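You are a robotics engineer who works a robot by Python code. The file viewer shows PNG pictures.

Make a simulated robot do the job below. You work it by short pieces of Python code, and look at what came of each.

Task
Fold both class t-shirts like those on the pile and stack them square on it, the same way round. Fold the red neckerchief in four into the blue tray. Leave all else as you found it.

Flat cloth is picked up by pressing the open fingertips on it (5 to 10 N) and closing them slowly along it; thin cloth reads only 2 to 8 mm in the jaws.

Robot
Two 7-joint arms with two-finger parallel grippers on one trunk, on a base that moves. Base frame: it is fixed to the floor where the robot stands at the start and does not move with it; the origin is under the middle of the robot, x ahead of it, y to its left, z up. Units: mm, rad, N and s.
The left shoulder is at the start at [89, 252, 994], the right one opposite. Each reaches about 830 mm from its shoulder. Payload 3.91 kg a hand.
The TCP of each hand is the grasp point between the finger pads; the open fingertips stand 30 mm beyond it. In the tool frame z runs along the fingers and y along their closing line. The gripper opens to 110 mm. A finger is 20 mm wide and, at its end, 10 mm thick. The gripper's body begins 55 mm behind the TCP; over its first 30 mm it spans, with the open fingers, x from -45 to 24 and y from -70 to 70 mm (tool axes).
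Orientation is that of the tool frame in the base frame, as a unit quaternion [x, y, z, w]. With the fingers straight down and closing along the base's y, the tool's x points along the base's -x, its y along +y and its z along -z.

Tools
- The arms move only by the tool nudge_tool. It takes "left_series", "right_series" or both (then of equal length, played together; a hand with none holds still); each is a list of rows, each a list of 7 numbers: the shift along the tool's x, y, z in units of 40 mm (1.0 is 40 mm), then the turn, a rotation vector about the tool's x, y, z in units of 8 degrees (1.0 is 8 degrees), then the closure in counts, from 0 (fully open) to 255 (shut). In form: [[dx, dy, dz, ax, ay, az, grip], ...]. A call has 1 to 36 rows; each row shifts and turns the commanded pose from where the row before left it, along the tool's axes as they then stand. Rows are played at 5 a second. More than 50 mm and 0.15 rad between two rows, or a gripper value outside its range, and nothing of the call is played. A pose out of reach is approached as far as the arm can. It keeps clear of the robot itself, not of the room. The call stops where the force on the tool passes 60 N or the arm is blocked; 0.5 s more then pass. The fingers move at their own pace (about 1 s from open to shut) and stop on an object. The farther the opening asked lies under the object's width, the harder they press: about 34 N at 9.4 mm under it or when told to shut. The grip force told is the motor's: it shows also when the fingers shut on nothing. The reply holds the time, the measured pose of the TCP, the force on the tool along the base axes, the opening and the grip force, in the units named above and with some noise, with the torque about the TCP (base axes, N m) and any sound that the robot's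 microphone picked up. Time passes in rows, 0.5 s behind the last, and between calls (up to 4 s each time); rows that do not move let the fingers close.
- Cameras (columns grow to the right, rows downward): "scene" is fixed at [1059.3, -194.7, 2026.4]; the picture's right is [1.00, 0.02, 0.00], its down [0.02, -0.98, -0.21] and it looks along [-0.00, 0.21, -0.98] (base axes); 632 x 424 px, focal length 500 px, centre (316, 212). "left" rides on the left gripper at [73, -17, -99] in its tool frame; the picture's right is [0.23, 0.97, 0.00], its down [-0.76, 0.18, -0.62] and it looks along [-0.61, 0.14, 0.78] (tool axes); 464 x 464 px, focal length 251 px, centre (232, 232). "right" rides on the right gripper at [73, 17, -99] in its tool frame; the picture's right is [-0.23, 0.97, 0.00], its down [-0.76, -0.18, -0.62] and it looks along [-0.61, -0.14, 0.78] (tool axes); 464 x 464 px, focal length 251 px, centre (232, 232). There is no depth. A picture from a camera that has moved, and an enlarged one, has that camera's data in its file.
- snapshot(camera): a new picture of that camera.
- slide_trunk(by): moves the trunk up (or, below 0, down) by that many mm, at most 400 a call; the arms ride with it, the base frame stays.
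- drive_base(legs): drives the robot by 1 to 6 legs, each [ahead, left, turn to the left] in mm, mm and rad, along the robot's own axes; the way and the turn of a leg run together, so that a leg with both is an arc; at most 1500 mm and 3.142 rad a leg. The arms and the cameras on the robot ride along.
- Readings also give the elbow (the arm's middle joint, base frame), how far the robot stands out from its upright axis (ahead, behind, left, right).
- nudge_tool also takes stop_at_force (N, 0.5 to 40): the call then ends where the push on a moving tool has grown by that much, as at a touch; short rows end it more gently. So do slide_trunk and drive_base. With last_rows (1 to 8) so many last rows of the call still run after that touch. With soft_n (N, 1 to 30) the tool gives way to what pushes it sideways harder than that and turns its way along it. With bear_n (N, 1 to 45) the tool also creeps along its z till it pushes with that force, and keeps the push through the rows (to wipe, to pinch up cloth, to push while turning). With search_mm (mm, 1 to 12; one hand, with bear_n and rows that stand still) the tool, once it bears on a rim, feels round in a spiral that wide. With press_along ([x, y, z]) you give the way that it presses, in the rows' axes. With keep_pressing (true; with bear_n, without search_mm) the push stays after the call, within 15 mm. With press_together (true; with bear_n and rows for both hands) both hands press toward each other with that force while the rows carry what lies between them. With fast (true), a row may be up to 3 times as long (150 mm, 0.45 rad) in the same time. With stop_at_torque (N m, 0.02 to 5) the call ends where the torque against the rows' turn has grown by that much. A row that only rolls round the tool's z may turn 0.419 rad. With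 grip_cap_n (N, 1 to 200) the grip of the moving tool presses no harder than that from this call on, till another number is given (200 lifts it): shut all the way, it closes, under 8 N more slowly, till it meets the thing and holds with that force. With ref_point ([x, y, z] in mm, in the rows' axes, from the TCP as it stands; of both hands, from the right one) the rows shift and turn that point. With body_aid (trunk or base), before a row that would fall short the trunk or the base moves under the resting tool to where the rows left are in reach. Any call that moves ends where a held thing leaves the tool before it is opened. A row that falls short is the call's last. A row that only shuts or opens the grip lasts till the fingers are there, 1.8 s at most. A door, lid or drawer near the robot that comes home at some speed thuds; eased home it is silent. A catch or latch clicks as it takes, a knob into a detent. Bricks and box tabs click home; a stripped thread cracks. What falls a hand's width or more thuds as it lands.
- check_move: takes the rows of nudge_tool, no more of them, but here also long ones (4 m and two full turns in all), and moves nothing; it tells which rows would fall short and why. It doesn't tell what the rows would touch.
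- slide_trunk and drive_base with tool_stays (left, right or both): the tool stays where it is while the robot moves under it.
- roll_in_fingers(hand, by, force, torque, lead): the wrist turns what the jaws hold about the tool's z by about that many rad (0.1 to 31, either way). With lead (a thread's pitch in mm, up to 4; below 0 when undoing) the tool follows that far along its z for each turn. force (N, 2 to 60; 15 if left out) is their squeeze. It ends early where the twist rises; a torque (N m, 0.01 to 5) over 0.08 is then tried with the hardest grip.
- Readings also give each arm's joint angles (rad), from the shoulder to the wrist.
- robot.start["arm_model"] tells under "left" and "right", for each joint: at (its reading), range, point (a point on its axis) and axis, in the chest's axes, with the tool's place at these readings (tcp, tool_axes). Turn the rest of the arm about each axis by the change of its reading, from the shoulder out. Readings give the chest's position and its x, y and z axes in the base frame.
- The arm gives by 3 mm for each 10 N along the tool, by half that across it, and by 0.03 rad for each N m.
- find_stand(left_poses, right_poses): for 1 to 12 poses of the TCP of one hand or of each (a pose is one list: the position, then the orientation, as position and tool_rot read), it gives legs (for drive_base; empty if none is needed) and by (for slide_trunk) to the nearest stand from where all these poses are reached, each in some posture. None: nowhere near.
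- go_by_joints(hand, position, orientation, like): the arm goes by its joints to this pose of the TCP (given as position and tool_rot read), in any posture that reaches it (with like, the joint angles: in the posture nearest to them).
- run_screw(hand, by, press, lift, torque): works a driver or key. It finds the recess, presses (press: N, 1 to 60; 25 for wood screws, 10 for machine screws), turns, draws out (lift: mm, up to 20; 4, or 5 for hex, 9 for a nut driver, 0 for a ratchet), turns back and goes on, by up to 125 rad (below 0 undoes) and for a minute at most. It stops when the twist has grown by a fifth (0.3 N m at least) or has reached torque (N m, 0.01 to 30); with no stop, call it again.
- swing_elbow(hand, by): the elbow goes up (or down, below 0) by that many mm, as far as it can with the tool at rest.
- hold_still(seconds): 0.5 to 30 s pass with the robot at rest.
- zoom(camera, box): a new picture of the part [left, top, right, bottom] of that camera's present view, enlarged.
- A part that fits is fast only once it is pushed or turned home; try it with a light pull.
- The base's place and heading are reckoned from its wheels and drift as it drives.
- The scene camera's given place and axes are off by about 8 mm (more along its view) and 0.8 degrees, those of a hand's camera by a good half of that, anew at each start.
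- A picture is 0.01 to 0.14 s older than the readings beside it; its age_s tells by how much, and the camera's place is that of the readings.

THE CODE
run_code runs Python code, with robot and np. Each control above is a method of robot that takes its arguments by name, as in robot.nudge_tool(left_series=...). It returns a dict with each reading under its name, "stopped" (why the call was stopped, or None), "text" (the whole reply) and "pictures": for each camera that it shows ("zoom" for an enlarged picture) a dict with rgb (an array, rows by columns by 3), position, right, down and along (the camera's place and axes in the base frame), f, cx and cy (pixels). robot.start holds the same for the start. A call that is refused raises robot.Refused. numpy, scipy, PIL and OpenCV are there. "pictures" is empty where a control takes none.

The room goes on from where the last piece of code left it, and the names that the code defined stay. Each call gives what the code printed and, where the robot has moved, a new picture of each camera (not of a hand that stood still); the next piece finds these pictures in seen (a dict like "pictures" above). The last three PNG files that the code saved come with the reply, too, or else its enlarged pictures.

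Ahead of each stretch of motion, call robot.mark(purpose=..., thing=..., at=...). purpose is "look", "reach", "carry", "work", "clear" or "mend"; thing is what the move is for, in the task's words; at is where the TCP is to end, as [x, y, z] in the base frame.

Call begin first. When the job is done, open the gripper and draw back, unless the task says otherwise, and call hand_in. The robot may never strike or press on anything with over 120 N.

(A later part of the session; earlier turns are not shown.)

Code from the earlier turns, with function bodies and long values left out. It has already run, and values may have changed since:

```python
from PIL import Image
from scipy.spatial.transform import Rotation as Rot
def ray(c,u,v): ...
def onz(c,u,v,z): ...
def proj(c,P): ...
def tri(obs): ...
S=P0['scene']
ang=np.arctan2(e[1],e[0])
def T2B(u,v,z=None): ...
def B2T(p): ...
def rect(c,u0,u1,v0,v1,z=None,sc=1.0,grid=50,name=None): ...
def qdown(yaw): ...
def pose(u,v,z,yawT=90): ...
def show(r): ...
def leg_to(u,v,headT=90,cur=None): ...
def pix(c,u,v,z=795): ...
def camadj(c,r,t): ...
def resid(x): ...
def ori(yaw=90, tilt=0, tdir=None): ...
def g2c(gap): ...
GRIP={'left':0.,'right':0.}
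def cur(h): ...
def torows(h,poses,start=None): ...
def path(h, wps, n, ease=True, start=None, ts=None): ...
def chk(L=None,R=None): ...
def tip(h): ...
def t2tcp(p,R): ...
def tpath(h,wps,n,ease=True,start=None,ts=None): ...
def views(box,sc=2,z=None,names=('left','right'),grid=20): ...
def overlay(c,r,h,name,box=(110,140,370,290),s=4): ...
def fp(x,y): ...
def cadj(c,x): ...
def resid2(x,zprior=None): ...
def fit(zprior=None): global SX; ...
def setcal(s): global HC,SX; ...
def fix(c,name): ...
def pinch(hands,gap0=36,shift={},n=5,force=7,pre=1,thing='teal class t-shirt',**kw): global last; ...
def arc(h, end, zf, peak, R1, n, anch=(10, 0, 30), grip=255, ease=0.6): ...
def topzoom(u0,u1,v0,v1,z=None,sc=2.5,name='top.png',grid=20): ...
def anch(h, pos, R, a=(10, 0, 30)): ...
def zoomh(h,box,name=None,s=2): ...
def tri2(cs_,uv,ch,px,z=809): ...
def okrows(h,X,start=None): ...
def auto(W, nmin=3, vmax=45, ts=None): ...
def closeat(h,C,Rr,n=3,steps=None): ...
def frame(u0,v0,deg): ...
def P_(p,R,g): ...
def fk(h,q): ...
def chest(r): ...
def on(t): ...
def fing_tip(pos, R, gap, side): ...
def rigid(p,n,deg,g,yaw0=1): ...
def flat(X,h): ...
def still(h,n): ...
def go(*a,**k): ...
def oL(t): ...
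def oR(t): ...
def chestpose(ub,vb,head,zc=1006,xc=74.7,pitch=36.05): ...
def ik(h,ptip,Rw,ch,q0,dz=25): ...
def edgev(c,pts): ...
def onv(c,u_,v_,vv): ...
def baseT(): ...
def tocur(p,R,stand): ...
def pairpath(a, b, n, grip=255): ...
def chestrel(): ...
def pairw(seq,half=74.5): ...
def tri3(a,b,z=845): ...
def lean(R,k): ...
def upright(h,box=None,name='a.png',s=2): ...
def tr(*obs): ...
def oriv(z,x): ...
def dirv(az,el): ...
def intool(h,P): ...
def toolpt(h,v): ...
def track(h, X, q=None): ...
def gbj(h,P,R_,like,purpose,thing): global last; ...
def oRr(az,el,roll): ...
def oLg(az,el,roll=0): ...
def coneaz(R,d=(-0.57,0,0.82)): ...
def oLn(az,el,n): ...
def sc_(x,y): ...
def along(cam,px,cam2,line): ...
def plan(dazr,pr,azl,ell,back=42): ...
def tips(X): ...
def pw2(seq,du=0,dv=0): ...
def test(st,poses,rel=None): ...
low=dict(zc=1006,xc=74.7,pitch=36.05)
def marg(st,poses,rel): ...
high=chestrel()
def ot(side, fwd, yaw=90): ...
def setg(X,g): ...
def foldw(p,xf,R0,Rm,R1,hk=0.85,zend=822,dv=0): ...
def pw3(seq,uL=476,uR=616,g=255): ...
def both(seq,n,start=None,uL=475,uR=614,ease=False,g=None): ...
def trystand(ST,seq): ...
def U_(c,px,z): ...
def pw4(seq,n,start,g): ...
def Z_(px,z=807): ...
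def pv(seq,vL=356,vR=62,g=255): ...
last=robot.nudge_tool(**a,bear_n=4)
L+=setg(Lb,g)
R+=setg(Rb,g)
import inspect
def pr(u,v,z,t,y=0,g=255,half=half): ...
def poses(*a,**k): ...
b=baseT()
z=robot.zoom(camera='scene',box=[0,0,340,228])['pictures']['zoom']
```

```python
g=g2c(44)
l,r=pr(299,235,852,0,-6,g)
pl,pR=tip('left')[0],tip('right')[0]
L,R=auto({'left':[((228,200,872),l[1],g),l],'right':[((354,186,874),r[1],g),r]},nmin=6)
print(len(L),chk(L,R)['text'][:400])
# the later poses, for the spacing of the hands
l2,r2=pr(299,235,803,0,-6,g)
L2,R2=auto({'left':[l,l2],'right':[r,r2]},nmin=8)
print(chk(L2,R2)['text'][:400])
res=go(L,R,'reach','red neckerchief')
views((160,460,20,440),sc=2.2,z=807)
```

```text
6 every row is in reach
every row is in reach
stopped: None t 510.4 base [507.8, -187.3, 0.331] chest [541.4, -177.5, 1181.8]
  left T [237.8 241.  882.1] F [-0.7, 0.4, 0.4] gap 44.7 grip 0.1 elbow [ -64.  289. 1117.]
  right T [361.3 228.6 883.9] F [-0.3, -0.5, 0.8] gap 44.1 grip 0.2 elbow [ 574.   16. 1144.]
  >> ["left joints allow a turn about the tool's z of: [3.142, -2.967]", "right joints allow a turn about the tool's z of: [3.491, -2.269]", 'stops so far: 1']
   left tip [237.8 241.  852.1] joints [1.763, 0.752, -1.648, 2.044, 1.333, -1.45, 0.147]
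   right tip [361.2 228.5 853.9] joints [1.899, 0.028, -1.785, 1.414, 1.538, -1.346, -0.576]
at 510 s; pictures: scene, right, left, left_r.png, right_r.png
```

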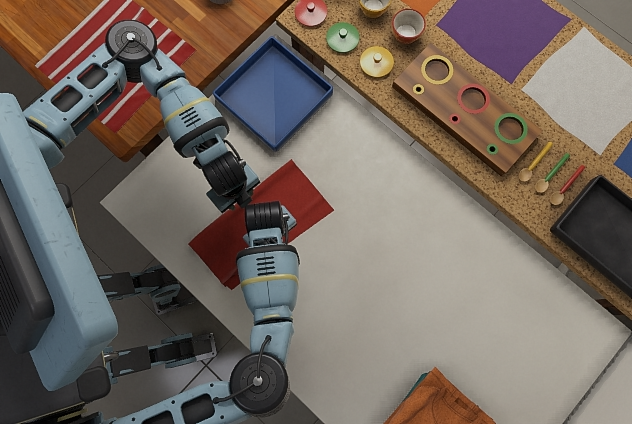

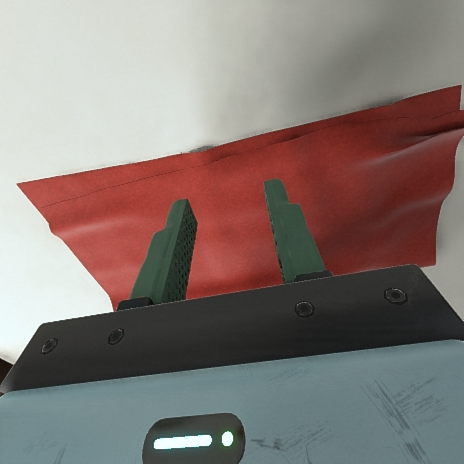

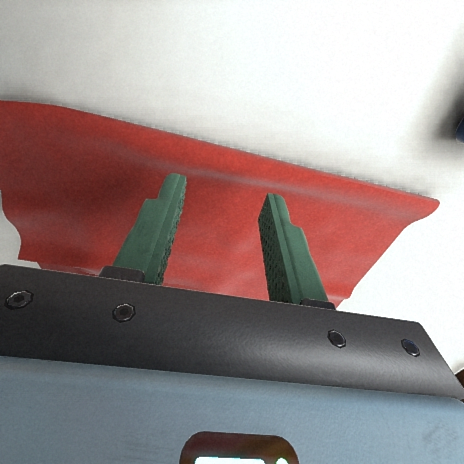

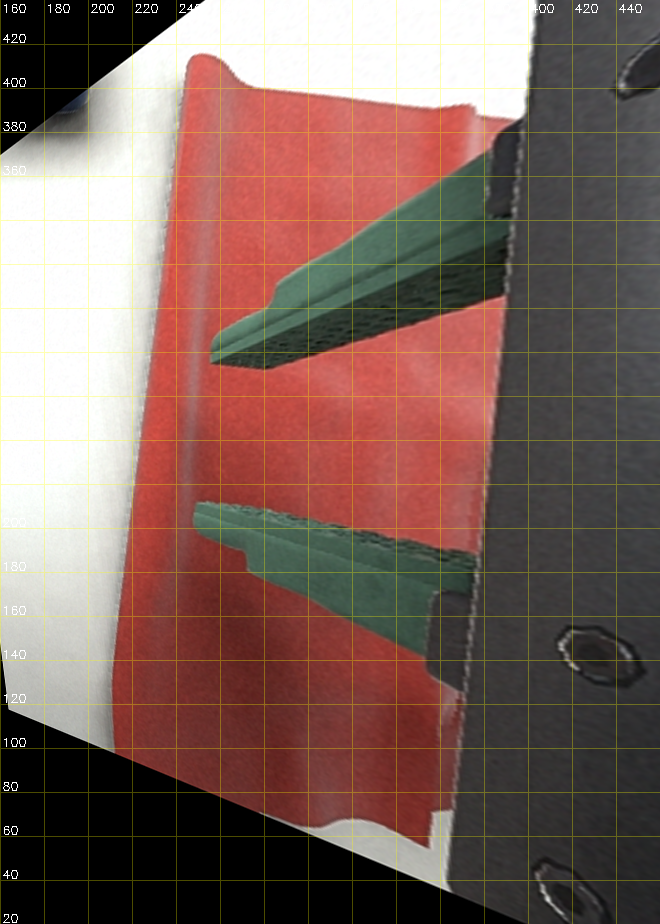

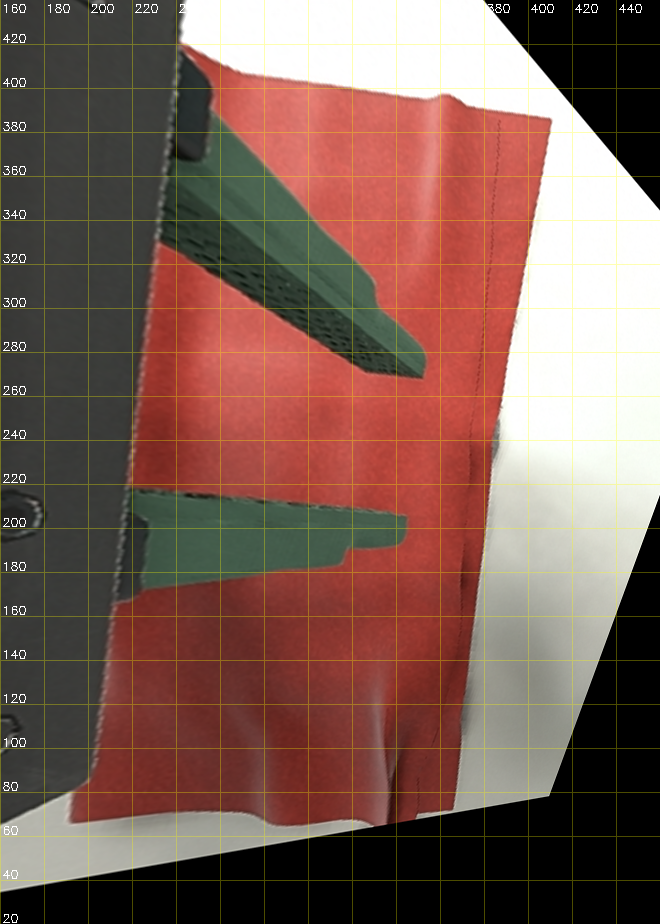

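```python
g=g2c(44)
l=((239.5,239.7,804.0),ori(-5.5,0),g);r=((360.5,230.8,806.0),ori(174.5,0),g)
L=tpath('left',[l],5);R=tpath('right',[r],5)
print(chk(L,R)['text'][:200])
res=go(L,R,'reach','red neckerchief')
gs=[g2c(x) for x in np.linspace(44,12,10)[1:]]+[255,255]
rows=[[0,0,0,0,0,0,g]]*2+[[0.005*(-1)**i,0,0,0,0,0,x] for i,x in enumerate(gs[:-1])]+[[0,0,0,0,0,0,255]]
robot.mark(purpose='work',thing='red neckerchief',at=[float(x) for x in last['right_position']])
last=robot.nudge_tool(left_series=rows,right_series=rows,bear_n=9.3);show(last)
GRIP['left']=GRIP['right']=255
print(tip('left')[0],tip('right')[0])
views((160,460,20,440),sc=2,z=807)
```

```text
every row is in reach
stopped: None t 511.9 base [507.8, -187.3, 0.331] chest [541.0, -177.8, 1182.3]
  left T [239.1 239.9 833.7] F [-0.6, 0.2, 1.4] gap 43.5 grip 0.0 elbow [ -57.  285. 1092.]
  right T [359.8 230.2 836.3] F [0.0, -0.1, 1.5] gap 44.1 grip 0.1 elbow [ 563.   18. 1119.]
  >> ["left joints allow a turn about the tool's z of: [3.142, -2.967]", "right joints allow a turn about the tool's z of: [3.665, -2.269]", 'stops so far: 1']
   left tip [239.  239.9 803.7] joints [1.672, 0.724, -1.688, 1.979, 1.236, -1.382, 0.152]
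   right tip [359.9 230.3 806.3] joints [1.827, -0.003, -1.848, 1.346, 1.485, -1.271, -0.606]
stopped: None t 525.9 base [507.8, -187.3, 0.331] chest [540.1, -178.2, 1182.3]
  left T [240.  239.5 834. ] F [-1.8, 1.3, 9.4] gap 6.9 grip 9.9 elbow [ -57.  285. 1091.]
  right T [359.3 230.1 835.9] F [-1.0, -1.1, 9.6] gap 9.0 grip 33.9 elbow [ 562.   18. 1118.]
[240.03691301 239.73711884 804.00119891] [359.46923344 230.17977077 805.90054024]
at 526 s; pictures: scene, right, left, left_r.png, right_r.png
```

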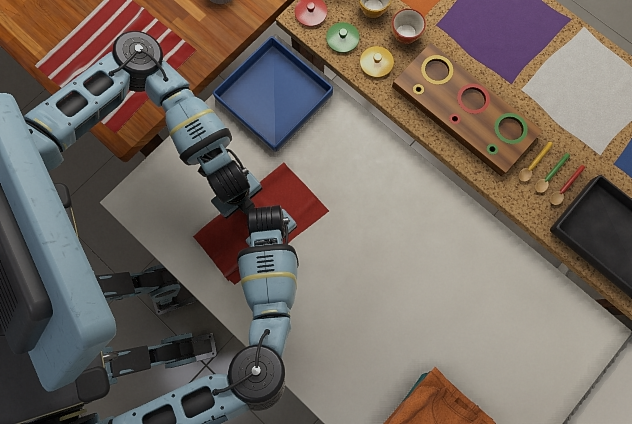

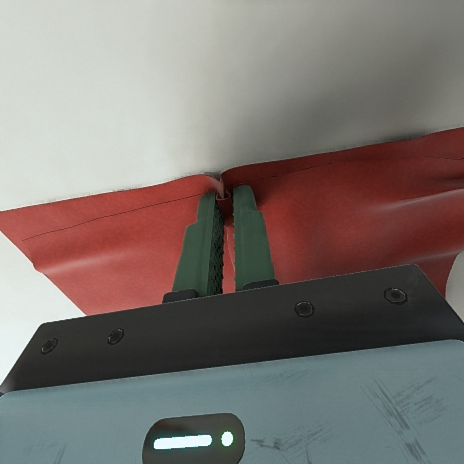

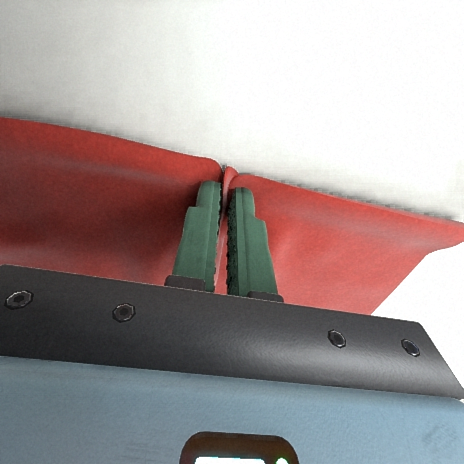

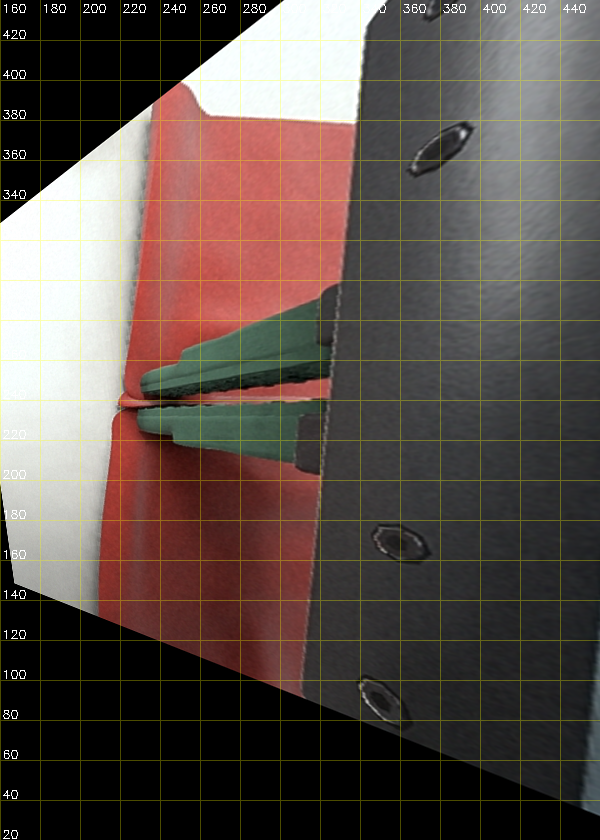

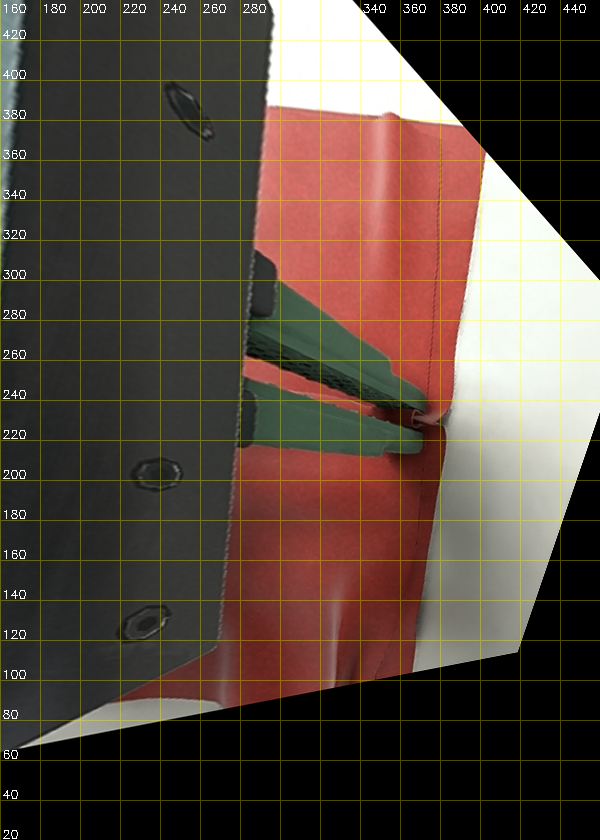

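```python
a=zoomh('left',(170,130,290,250),'a.png',1.5);b_=zoomh('right',(165,140,285,260),'b.png',1.5)
s=robot.snapshot(camera='left');print({k:s[k] for k in s if 'gap' in k or 'grasp' in k})
```

```text
{}
at 526 s; pictures: a.png, b.png
```

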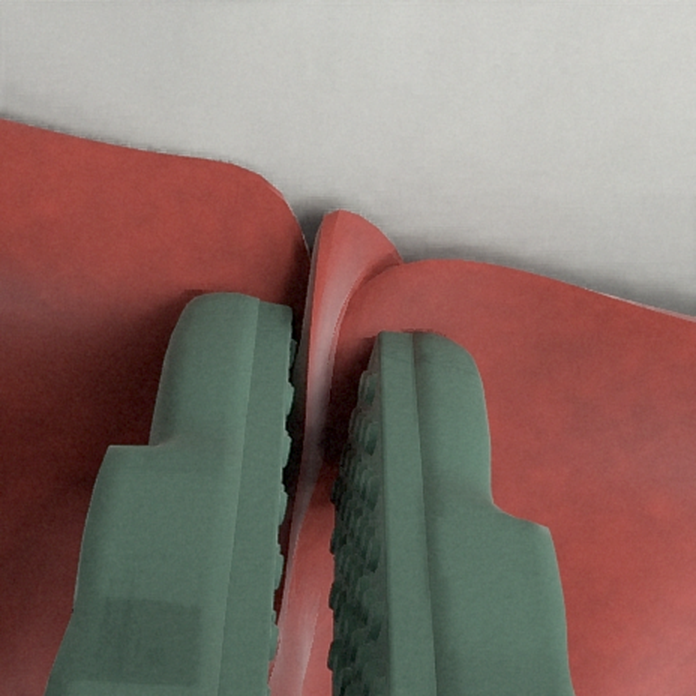

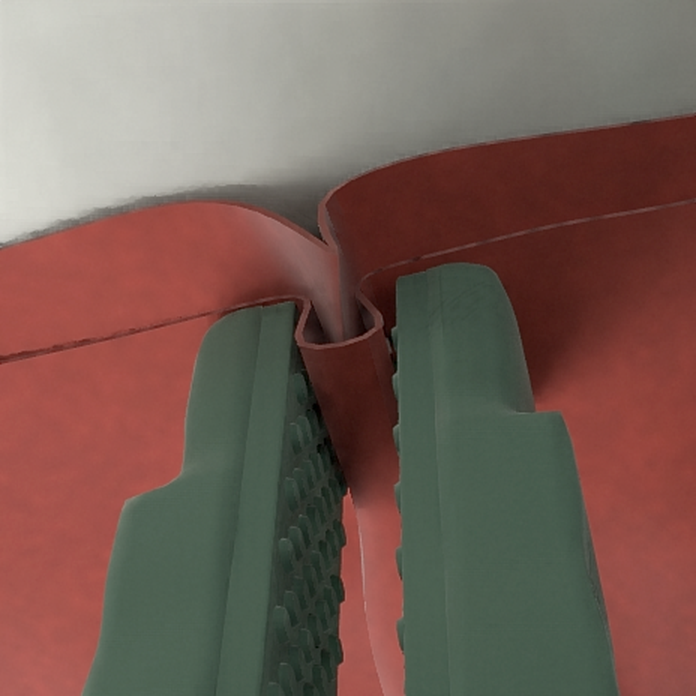

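```python
pl,pR=tip('left'),tip('right')
L=still('left',1)+tpath('left',[((pl[0][0],pl[0][1],864),ori(-5,0),255)],5)
R=still('right',1)+tpath('right',[((pR[0][0],pR[0][1],865.5),ori(175,0),255)],5)
res=go(L,R,'work','red neckerchief')
a=upright('left',None,'a.png',1.6);b_=upright('right',None,'b.png',1.6)
```

```text
stopped: None t 527.6 base [507.8, -187.3, 0.331] chest [541.1, -177.7, 1182.2]
  left T [239.2 240.9 890. ] F [-0.5, 0.3, 0.1] gap 2.4 grip 34.4 elbow [ -63.  289. 1115.]
  right T [360.7 230.4 893. ] F [0.3, -0.8, 0.6] gap 8.8 grip 33.9 elbow [ 574.   16. 1147.]
  >> ["left joints allow a turn about the tool's z of: [3.142, -2.793]", "right joints allow a turn about the tool's z of: [3.665, -2.269]", 'stops so far: 1']
   left tip [239.2 240.7 860. ] joints [1.747, 0.752, -1.607, 2.044, 1.346, -1.478, 0.161]
   right tip [360.6 230.5 863. ] joints [1.904, 0.028, -1.766, 1.415, 1.536, -1.363, -0.593]
at 528 s; pictures: scene, right, left, a.png, b.png
```

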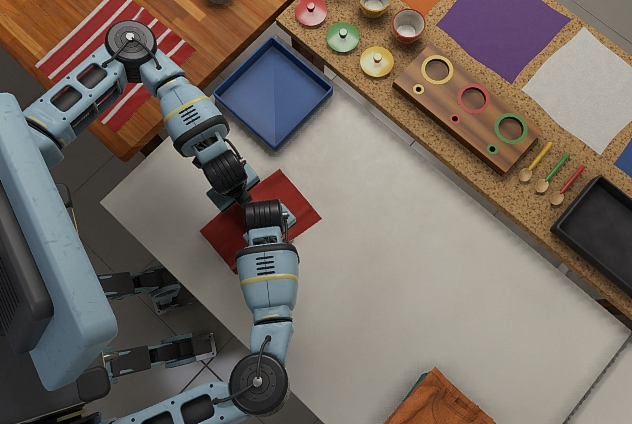

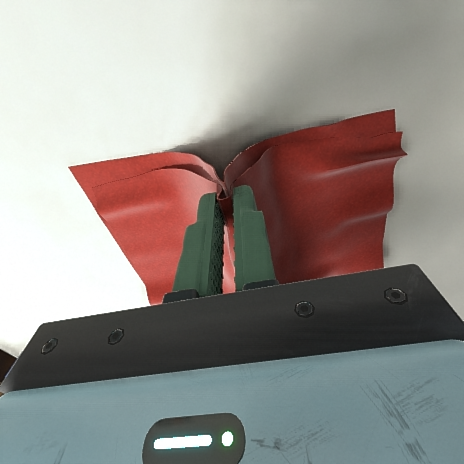

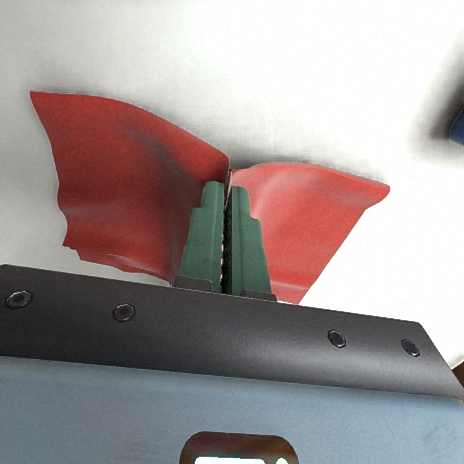

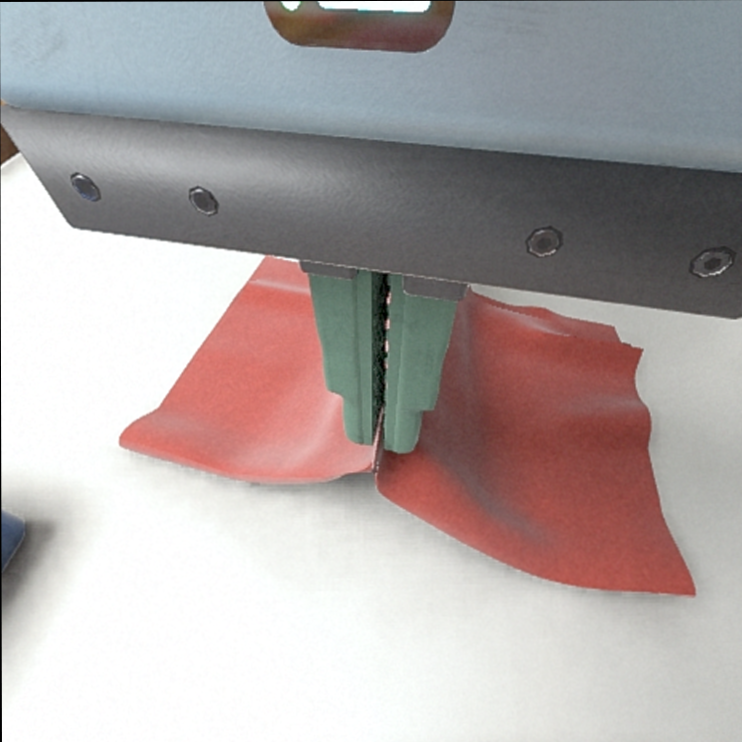

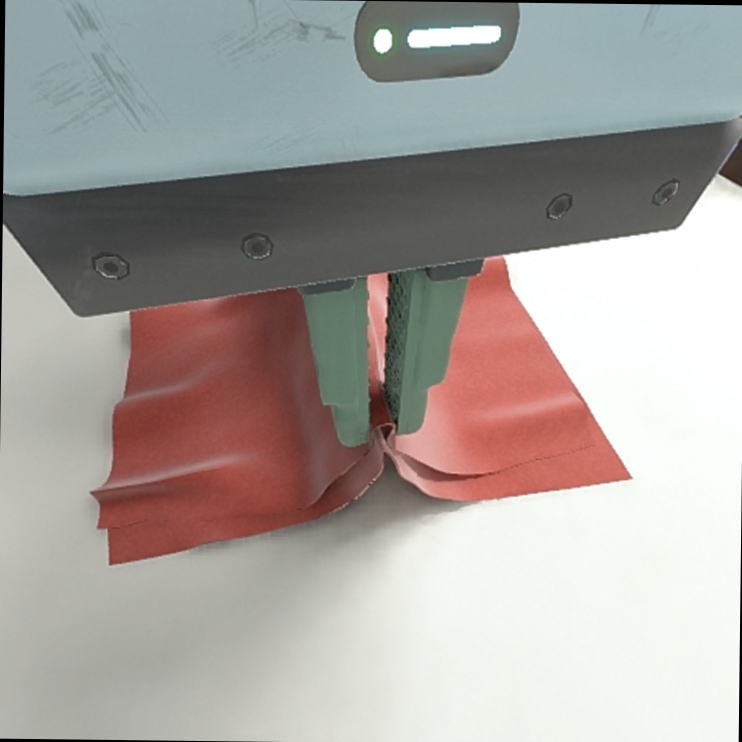

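```python
L=tpath('left',[((241.5,240.7,1008),ori(-5,0),255)],8)
R=tpath('right',[((360,230.5,1009.5),ori(175,0),255)],8)
print(chk(L,R)['text'][:200])
res=go(L,R,'work','red neckerchief')
a=upright('left',None,'a.png',1.6);b_=upright('right',None,'b.png',1.6)
z=robot.zoom(camera='scene',box=[140,110,340,290])['pictures']['zoom']
Image.fromarray((255*(z['rgb']/255.)**0.7).astype('u1')).resize((900,810),Image.LANCZOS).save('sc.png')
```

```text
every row is in reach
stopped: None t 529.7 base [507.8, -187.3, 0.331] chest [541.0, -177.6, 1181.5]
  left T [ 242.1  239.8 1037.9] F [-0.6, 0.4, 0.3] gap 2.4 grip 34.3 elbow [ -58.  295. 1186.]
  right T [ 360.7  230.6 1038.8] F [0.1, -0.5, 0.6] gap 8.8 grip 33.8 elbow [ 579.   11. 1224.]
  >> ["left joints allow a turn about the tool's z of: [3.142, -2.793]", "right joints allow a turn about the tool's z of: [3.665, -2.269]", 'stops so far: 1']
   left tip [ 242.   239.6 1007.9] joints [2.002, 0.745, -1.433, 2.07, 1.674, -1.7, 0.187]
   right tip [ 360.6  230.5 1008.8] joints [2.128, 0.049, -1.6, 1.438, 1.733, -1.567, -0.607]
at 531 s; pictures: scene, right, left, a.png, b.png, sc.png
```

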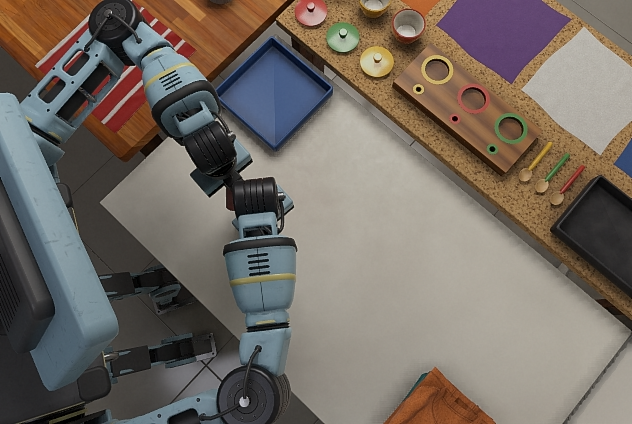

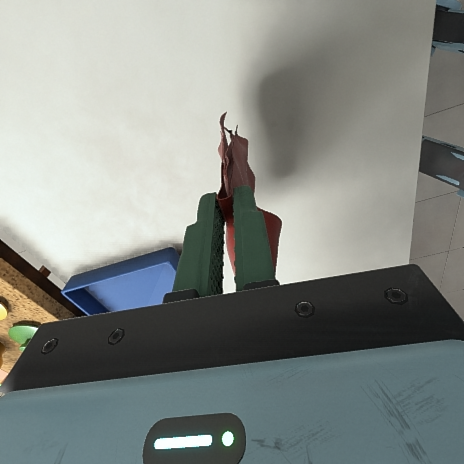

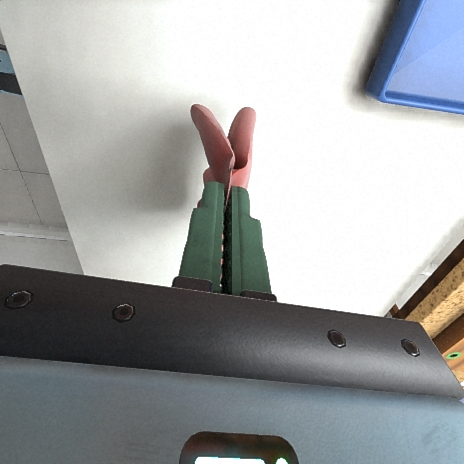

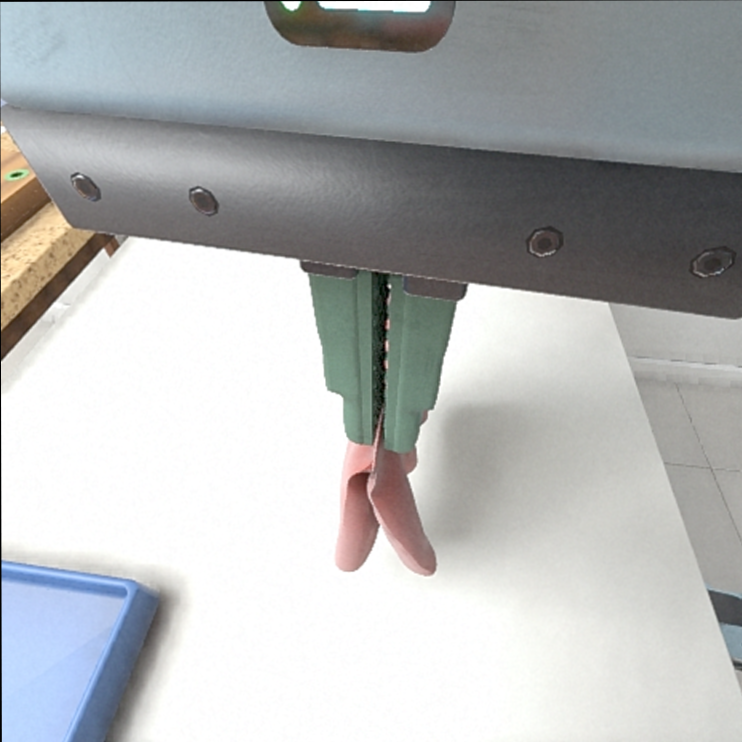

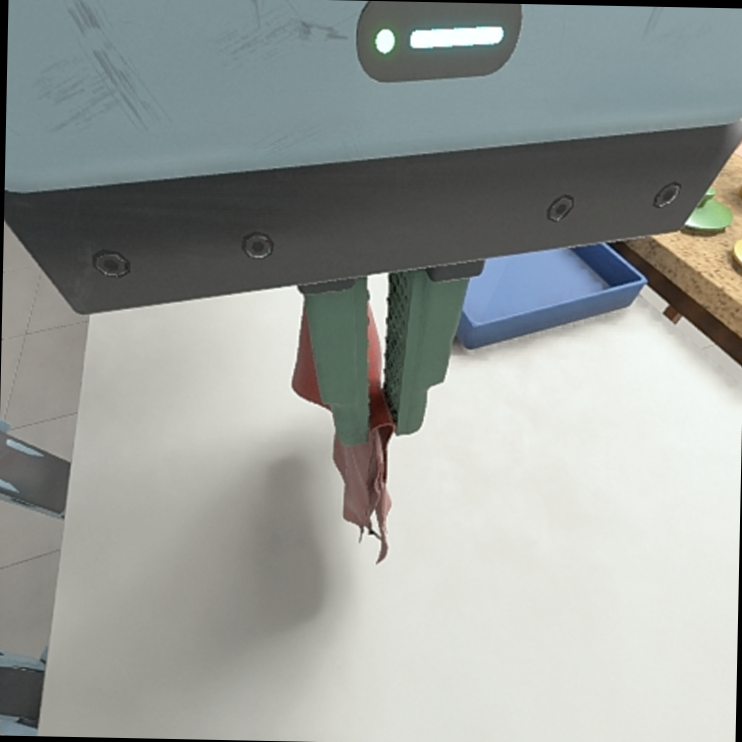

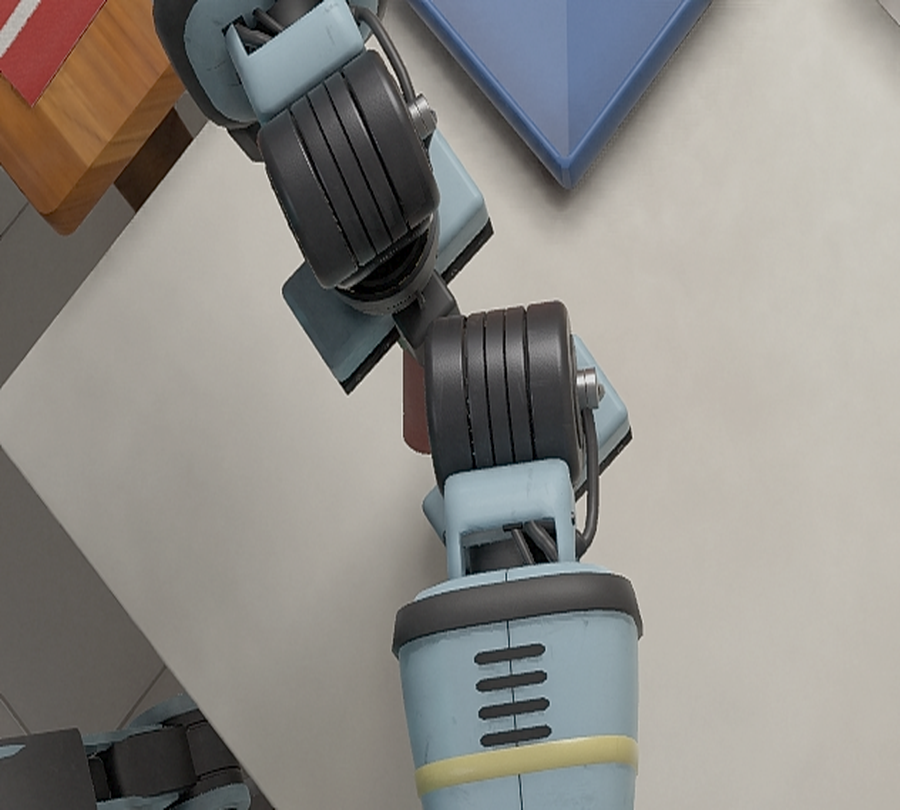

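```python
print(robot.start['chest position'],robot.start['chest axes'])
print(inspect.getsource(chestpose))
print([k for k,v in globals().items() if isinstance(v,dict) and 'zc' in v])
c0=robot.start['chest position'];p0=np.degrees(np.arcsin(-robot.start['chest axes'][0][2]))
def rel(z):
    k=(z-c0[2])/(1181.6-c0[2]);return dict(zc=z,xc=c0[0]+k*(33.3-c0[0]),pitch=p0+k*(22.97-p0))
b=baseT()
for z in (1181,1090,1040,994):
    print('zc',z,rel(z))
    print('   here',test(b,poses(301,235,1008,0,-5,half=59.5),rel(z)))
    for hd in (93,96):
        st=(b[0],b[1],hd)
        for a in [(92,360,1000,25),(92,525,908,30),(92,572,822,30),(92,572,822,37)]:
            print('  ',hd,a,test(st,poses(*a,half=59.5),rel(z)))
# hanging corners
cl=fix(robot.snapshot(camera='left')['pictures']['left'],'left');cr=fix(robot.snapshot(camera='right')['pictures']['right'],'right')
for z in (855,862,870):
    print(z,U_(cl,(196,104),z),U_(cl,(250,107),z),U_(cr,(225,112),z),U_(cr,(238,124),z))
rect(cl,0,260,360,640,z=845,sc=3,grid=10,name='a.png')
```

```text
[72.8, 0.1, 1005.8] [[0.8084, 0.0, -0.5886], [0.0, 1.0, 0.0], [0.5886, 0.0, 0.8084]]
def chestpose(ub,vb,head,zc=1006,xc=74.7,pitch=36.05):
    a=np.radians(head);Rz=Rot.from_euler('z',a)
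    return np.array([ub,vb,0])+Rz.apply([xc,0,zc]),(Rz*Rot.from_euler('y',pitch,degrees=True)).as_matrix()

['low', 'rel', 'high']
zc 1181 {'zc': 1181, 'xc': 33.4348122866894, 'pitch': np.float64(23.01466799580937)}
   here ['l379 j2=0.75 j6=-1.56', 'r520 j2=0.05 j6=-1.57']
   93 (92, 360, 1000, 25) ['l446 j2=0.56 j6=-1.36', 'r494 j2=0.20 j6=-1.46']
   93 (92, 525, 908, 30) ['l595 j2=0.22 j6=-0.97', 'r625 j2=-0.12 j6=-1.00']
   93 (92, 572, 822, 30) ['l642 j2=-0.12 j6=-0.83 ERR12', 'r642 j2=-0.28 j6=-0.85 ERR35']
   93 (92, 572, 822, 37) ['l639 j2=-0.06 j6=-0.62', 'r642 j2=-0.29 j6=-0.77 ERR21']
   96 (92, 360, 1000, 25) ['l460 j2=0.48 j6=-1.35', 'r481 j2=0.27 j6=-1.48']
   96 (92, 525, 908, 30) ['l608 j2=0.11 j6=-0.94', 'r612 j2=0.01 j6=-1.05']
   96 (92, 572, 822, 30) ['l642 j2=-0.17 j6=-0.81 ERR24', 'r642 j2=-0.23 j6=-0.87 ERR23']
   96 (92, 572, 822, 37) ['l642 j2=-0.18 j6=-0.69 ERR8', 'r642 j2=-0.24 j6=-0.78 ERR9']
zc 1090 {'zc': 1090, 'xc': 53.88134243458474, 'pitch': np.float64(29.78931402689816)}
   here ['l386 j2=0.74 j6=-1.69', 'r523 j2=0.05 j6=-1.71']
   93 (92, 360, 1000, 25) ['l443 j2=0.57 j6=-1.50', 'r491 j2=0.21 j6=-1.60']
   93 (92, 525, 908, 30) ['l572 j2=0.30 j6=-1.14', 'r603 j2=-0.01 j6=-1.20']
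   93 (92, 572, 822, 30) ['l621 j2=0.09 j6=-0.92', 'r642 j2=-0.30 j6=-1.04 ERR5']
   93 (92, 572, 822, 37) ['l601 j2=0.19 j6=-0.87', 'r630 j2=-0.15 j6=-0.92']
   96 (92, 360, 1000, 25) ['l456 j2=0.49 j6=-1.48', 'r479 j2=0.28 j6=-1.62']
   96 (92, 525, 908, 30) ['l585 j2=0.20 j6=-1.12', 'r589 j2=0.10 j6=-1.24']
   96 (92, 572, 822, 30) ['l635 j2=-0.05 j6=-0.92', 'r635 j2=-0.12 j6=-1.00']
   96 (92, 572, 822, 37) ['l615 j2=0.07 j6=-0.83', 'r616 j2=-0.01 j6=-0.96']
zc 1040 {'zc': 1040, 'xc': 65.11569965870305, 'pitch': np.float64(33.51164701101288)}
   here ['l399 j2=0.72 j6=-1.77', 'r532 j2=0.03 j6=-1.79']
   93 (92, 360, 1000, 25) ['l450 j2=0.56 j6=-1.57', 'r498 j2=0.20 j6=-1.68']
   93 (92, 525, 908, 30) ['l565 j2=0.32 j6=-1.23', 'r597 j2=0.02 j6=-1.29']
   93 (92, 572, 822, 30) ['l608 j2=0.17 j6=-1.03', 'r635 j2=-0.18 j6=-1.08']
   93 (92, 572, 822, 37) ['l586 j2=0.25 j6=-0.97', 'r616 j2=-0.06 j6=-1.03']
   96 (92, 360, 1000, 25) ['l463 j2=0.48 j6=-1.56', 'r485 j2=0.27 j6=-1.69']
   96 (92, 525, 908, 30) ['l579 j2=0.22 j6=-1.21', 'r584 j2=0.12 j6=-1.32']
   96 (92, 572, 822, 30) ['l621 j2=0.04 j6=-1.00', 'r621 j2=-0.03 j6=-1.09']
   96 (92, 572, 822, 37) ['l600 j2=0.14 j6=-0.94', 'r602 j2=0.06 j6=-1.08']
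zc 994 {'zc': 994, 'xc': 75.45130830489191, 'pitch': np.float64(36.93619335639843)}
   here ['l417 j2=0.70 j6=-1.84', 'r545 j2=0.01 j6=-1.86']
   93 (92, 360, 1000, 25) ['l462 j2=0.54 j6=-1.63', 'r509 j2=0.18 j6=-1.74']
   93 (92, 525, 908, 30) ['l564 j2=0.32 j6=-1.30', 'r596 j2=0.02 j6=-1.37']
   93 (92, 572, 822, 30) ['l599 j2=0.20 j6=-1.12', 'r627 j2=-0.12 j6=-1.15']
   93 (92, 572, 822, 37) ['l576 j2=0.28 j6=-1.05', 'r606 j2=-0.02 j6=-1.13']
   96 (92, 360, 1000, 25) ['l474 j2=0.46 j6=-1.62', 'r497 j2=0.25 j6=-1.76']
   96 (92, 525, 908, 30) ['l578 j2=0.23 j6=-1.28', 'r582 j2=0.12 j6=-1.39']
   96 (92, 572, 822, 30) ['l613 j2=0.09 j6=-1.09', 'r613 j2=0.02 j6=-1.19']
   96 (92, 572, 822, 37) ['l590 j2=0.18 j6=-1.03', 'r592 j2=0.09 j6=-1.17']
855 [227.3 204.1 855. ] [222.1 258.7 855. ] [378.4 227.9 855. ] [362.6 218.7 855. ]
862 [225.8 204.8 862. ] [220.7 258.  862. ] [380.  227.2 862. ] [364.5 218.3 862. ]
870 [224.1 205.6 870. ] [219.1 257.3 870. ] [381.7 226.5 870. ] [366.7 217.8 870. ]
at 531 s; pictures: a.png
```

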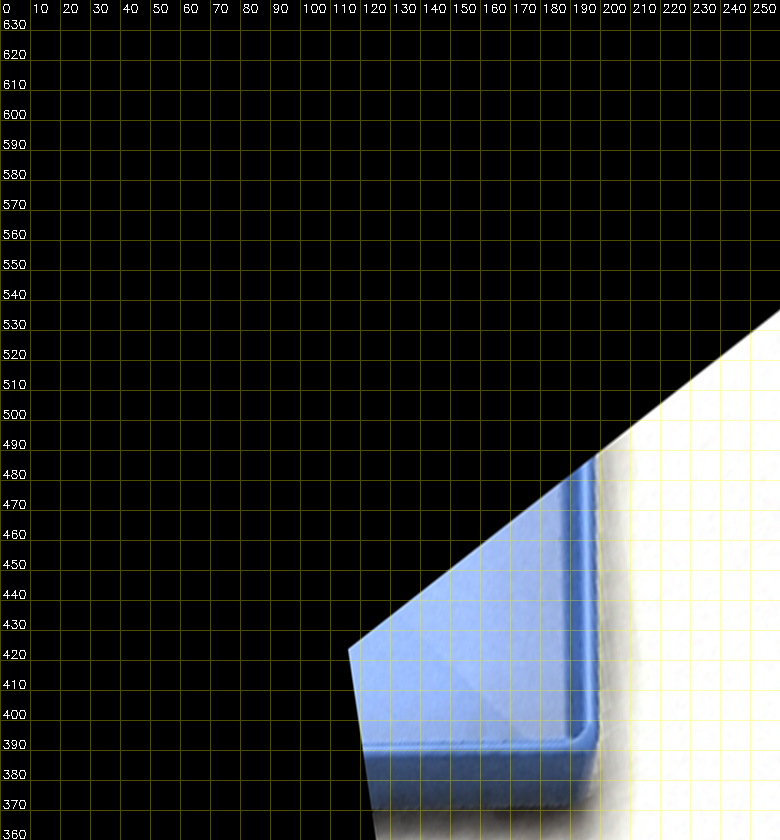

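```python
b=baseT()
dth=96-b[2]
pR_=tip('right')[0];e=Rot.from_euler('z',dth,degrees=True).apply(pR_-[b[0],b[1],0])+[b[0],b[1],30]
robot.mark(purpose='carry',thing='red neckerchief',at=[float(x) for x in T2B(*e)])
last=robot.drive_base(legs=[[0,0,float(np.radians(dth))]]);show(last)
print(baseT(),tip('left')[0],tip('right')[0])
```

```text
stopped: None t 532.7 base [507.5, -189.6, 0.944] chest [528.2, -160.2, 1181.5]
  left T [ -25.6  192.9 1037.9] F [-0.9, 0.1, 0.1] gap 2.4 grip 34.3 elbow [-303.   64. 1186.]
  right T [  76.7  253.1 1039. ] F [0.1, -0.5, 0.4] gap 8.8 grip 33.1 elbow [ 381.  200. 1225.]
(np.float64(182.8759134593535), np.float64(-206.69372908626084), np.float64(95.75771625599339)) [ -25.52972716  192.73211748 1007.90053976] [  76.68406867  252.95840872 1009.00029993]
at 533 s; pictures: scene, right, left
```

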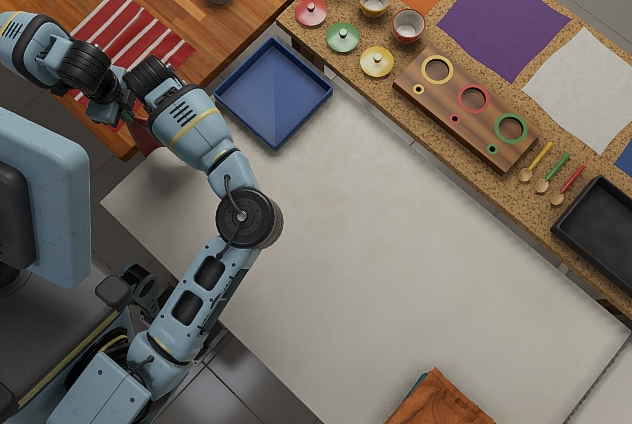

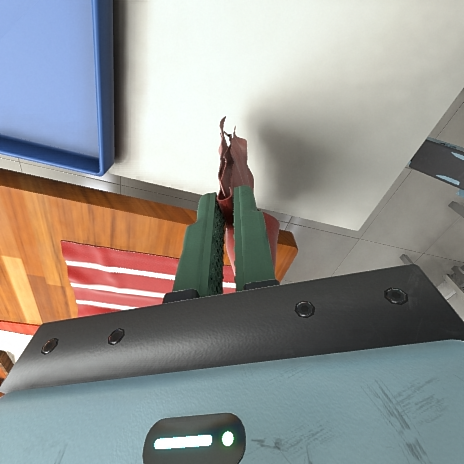

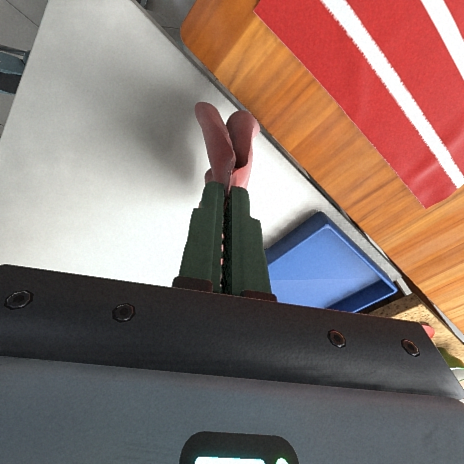

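```python
seenk=set()
def walk(n,v,d=0):
    if isinstance(v,dict):
        if 'chest position' in v and 'robot x, y, heading' in v:
            x,y,th=v['robot x, y, heading'];p=B2T([x,y,0]);k=(v.get('time'),)
            if k not in seenk:
                seenk.add(k);print(n,v.get('time'),np.round(p[:2]),round(np.degrees(th-ang),1),np.round(B2T(v['chest position'])),v.get('stands out'))
        elif d<2:
            for kk,vv in list(v.items())[:50]: walk(n+'.'+str(kk),vv,d+1)
    elif isinstance(v,(list,tuple)) and d<2 and len(v)<600:
        for i,vv in enumerate(v): walk(n+'[%d]'%i,vv,d+1)
for n,v in list(globals().items()):
    if not n.startswith('__'): walk(n,v)
walk('start',robot.start)
print(low)
z=robot.zoom(camera='scene',box=[0,100,330,424])['pictures']['zoom']
Image.fromarray((255*(z['rgb']/255.)**0.6).astype('u1')).resize((990,972),Image.LANCZOS).save('sc.png')
Image.fromarray((255*(robot.start['pictures']['scene']['rgb']/255.)**0.7).astype('u1')).resize((1264,848),Image.LANCZOS).save('st.png')
```

```text
last 532.7 [ 183. -207.] 95.8 [ 179. -171. 1182.] [530.0, 280.0, 520.0, 310.0]
fing[0][2] 10.1 [ 555. -200.] 89.3 [ 553. -131. 1006.] [780.0, 320.0, 350.0, 370.0]
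fing[3][2] 0.0 [-324. -404.] 41.9 [-268. -354. 1006.] [580.0, 320.0, 570.0, 460.0]
res 529.7 [ 182. -205.] 60.6 [ 200. -175. 1182.] [530.0, 280.0, 520.0, 310.0]
{'zc': 1006, 'xc': 74.7, 'pitch': 36.05}
at 534 s; pictures: sc.png, st.png
```

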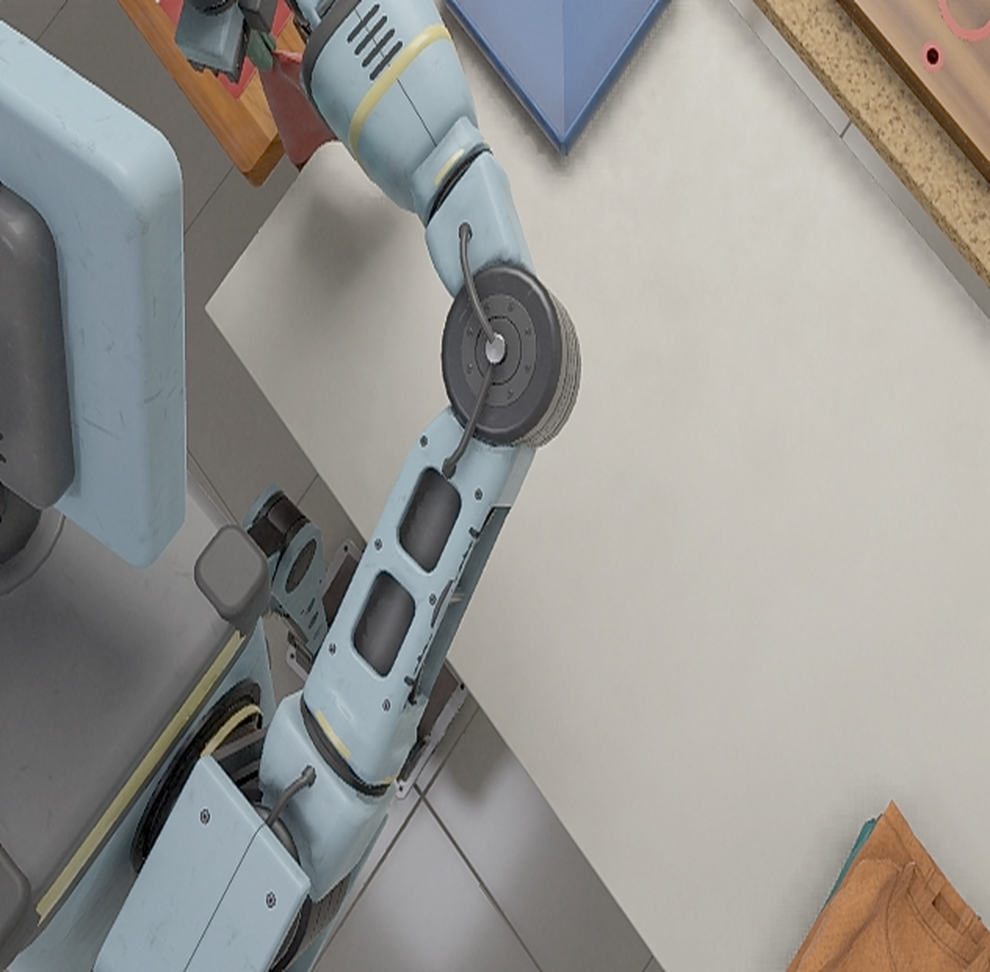

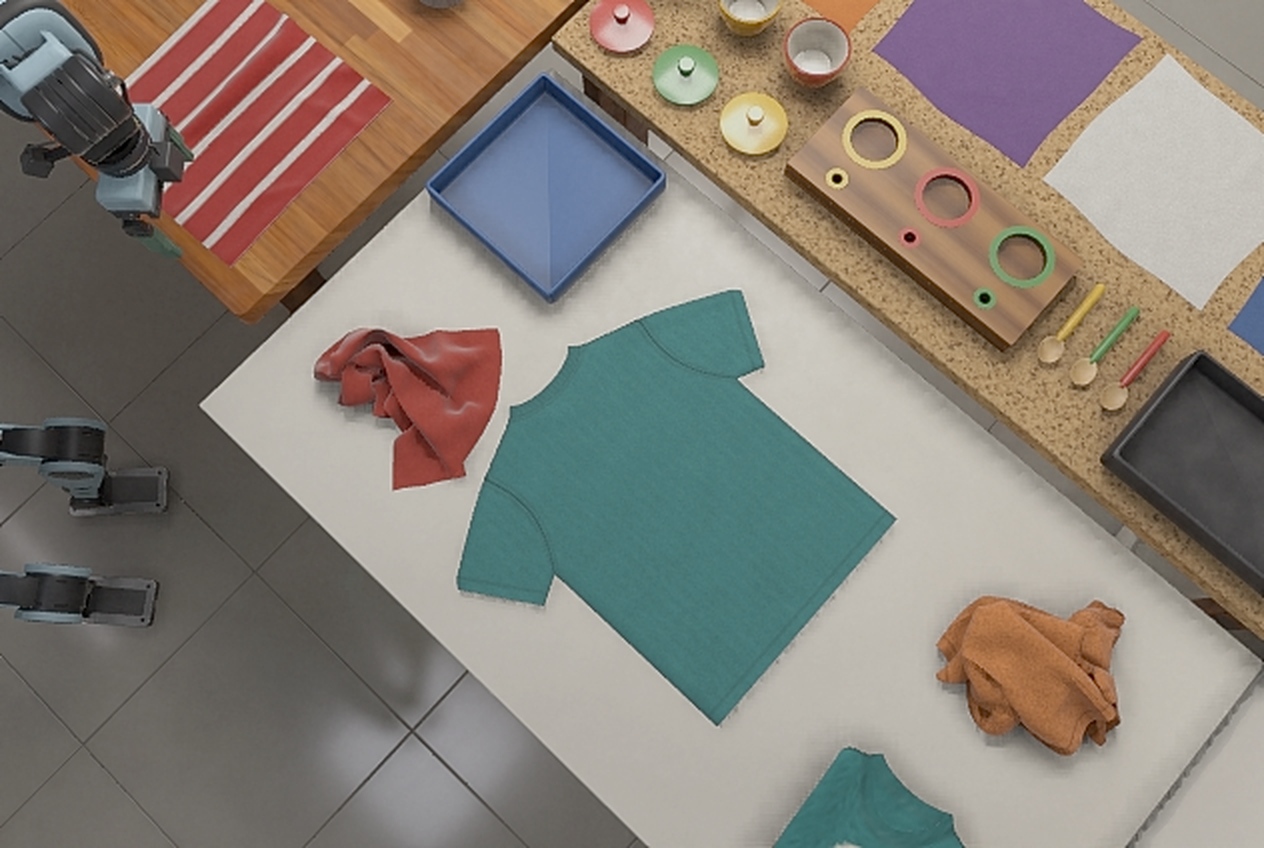

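```python
half=59.3
a,b_=pr(86,335,975,20,0,half=half)
L,R=pairpath(a[:2],b_[:2],9)
# stay high till the cloth is past the wooden table's edge
n=len(L);z0=tip('left')[0][2]
def rez(X,dz):
    T=tips(X);out=[]
    for i,(p,r,g) in enumerate(X):
        k=max(0,(i+1-3)/(n-3));k=3*k*k-2*k**3
        out.append((p+[0,0,(z0+dz+(975-z0)*k)-T[i][2]],r,g))
    return out
L,R=rez(L,0),rez(R,1.3)
print(np.round(tips(L)),np.round(np.linalg.norm(tips(L)-tips(R),axis=1),1),okrows('left',L),okrows('right',R),chk(L,R)['text'][:200])
res=go(L,R,'carry','red neckerchief')
last=robot.slide_trunk(by=-95,tool_stays='both');show(last)
print(chestrel(),tip('left')[0],tip('right')[0])
a=upright('left',None,'a.png',1.6);b_=upright('right',None,'b.png',1.6)
```

```text
[[ -23.  201. 1008.]
 [ -18.  214. 1008.]
 [ -12.  232. 1008.]
 [  -5.  253. 1005.]
 [   3.  274.  999.]
 [  10.  295.  991.]
 [  18.  313.  984.]
 [  23.  327.  977.]
 [  27.  335.  975.]] [118.6 118.6 118.6 118.6 118.6 118.6 118.6 118.6 118.6] True True every row is in reach
stopped: None t 535.8 base [507.5, -189.6, 0.942] chest [528.4, -160.5, 1182.4]
  left T [  27.8  324.4 1002.2] F [-0.1, 0.6, -0.1] gap 2.4 grip 33.9 elbow [-242.  111. 1171.]
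  right T [ 145.4  324.5 1004.7] F [0.5, -0.5, 1.2] gap 8.8 grip 33.2 elbow [ 446.  202. 1223.]
  >> ["left joints allow a turn about the tool's z of: [2.618, -3.665]", "right joints allow a turn about the tool's z of: [3.316, -2.967]", 'stops so far: 1']
   left tip [ 27.8 334.7 974. ] joints [1.953, 0.52, -1.531, 1.784, 1.239, -1.47, -0.393]
   right tip [145.5 334.8 976.5] joints [2.133, 0.241, -1.745, 1.646, 1.367, -1.403, -0.035]
stopped: None t 538.3 base [507.5, -189.6, 0.942] chest [541.8, -142.5, 1086.7]
  left T [  27.6  324.5 1003.6] F [-0.1, 0.5, -0.1] gap 2.4 grip 33.8 elbow [-244.  129. 1115.]
  right T [ 146.1  324.5 1005. ] F [0.3, -0.7, 0.6] gap 8.8 grip 34.0 elbow [ 451.  214. 1168.]
{'zc': np.float64(1086.7), 'xc': np.float64(58.265758802418624), 'pitch': np.float64(31.3792178339997)} [ 27.56509939 334.77914371 975.41679682] [146.08380839 334.70407274 976.79788741]
at 538 s; pictures: scene, right, left, a.png, b.png
```

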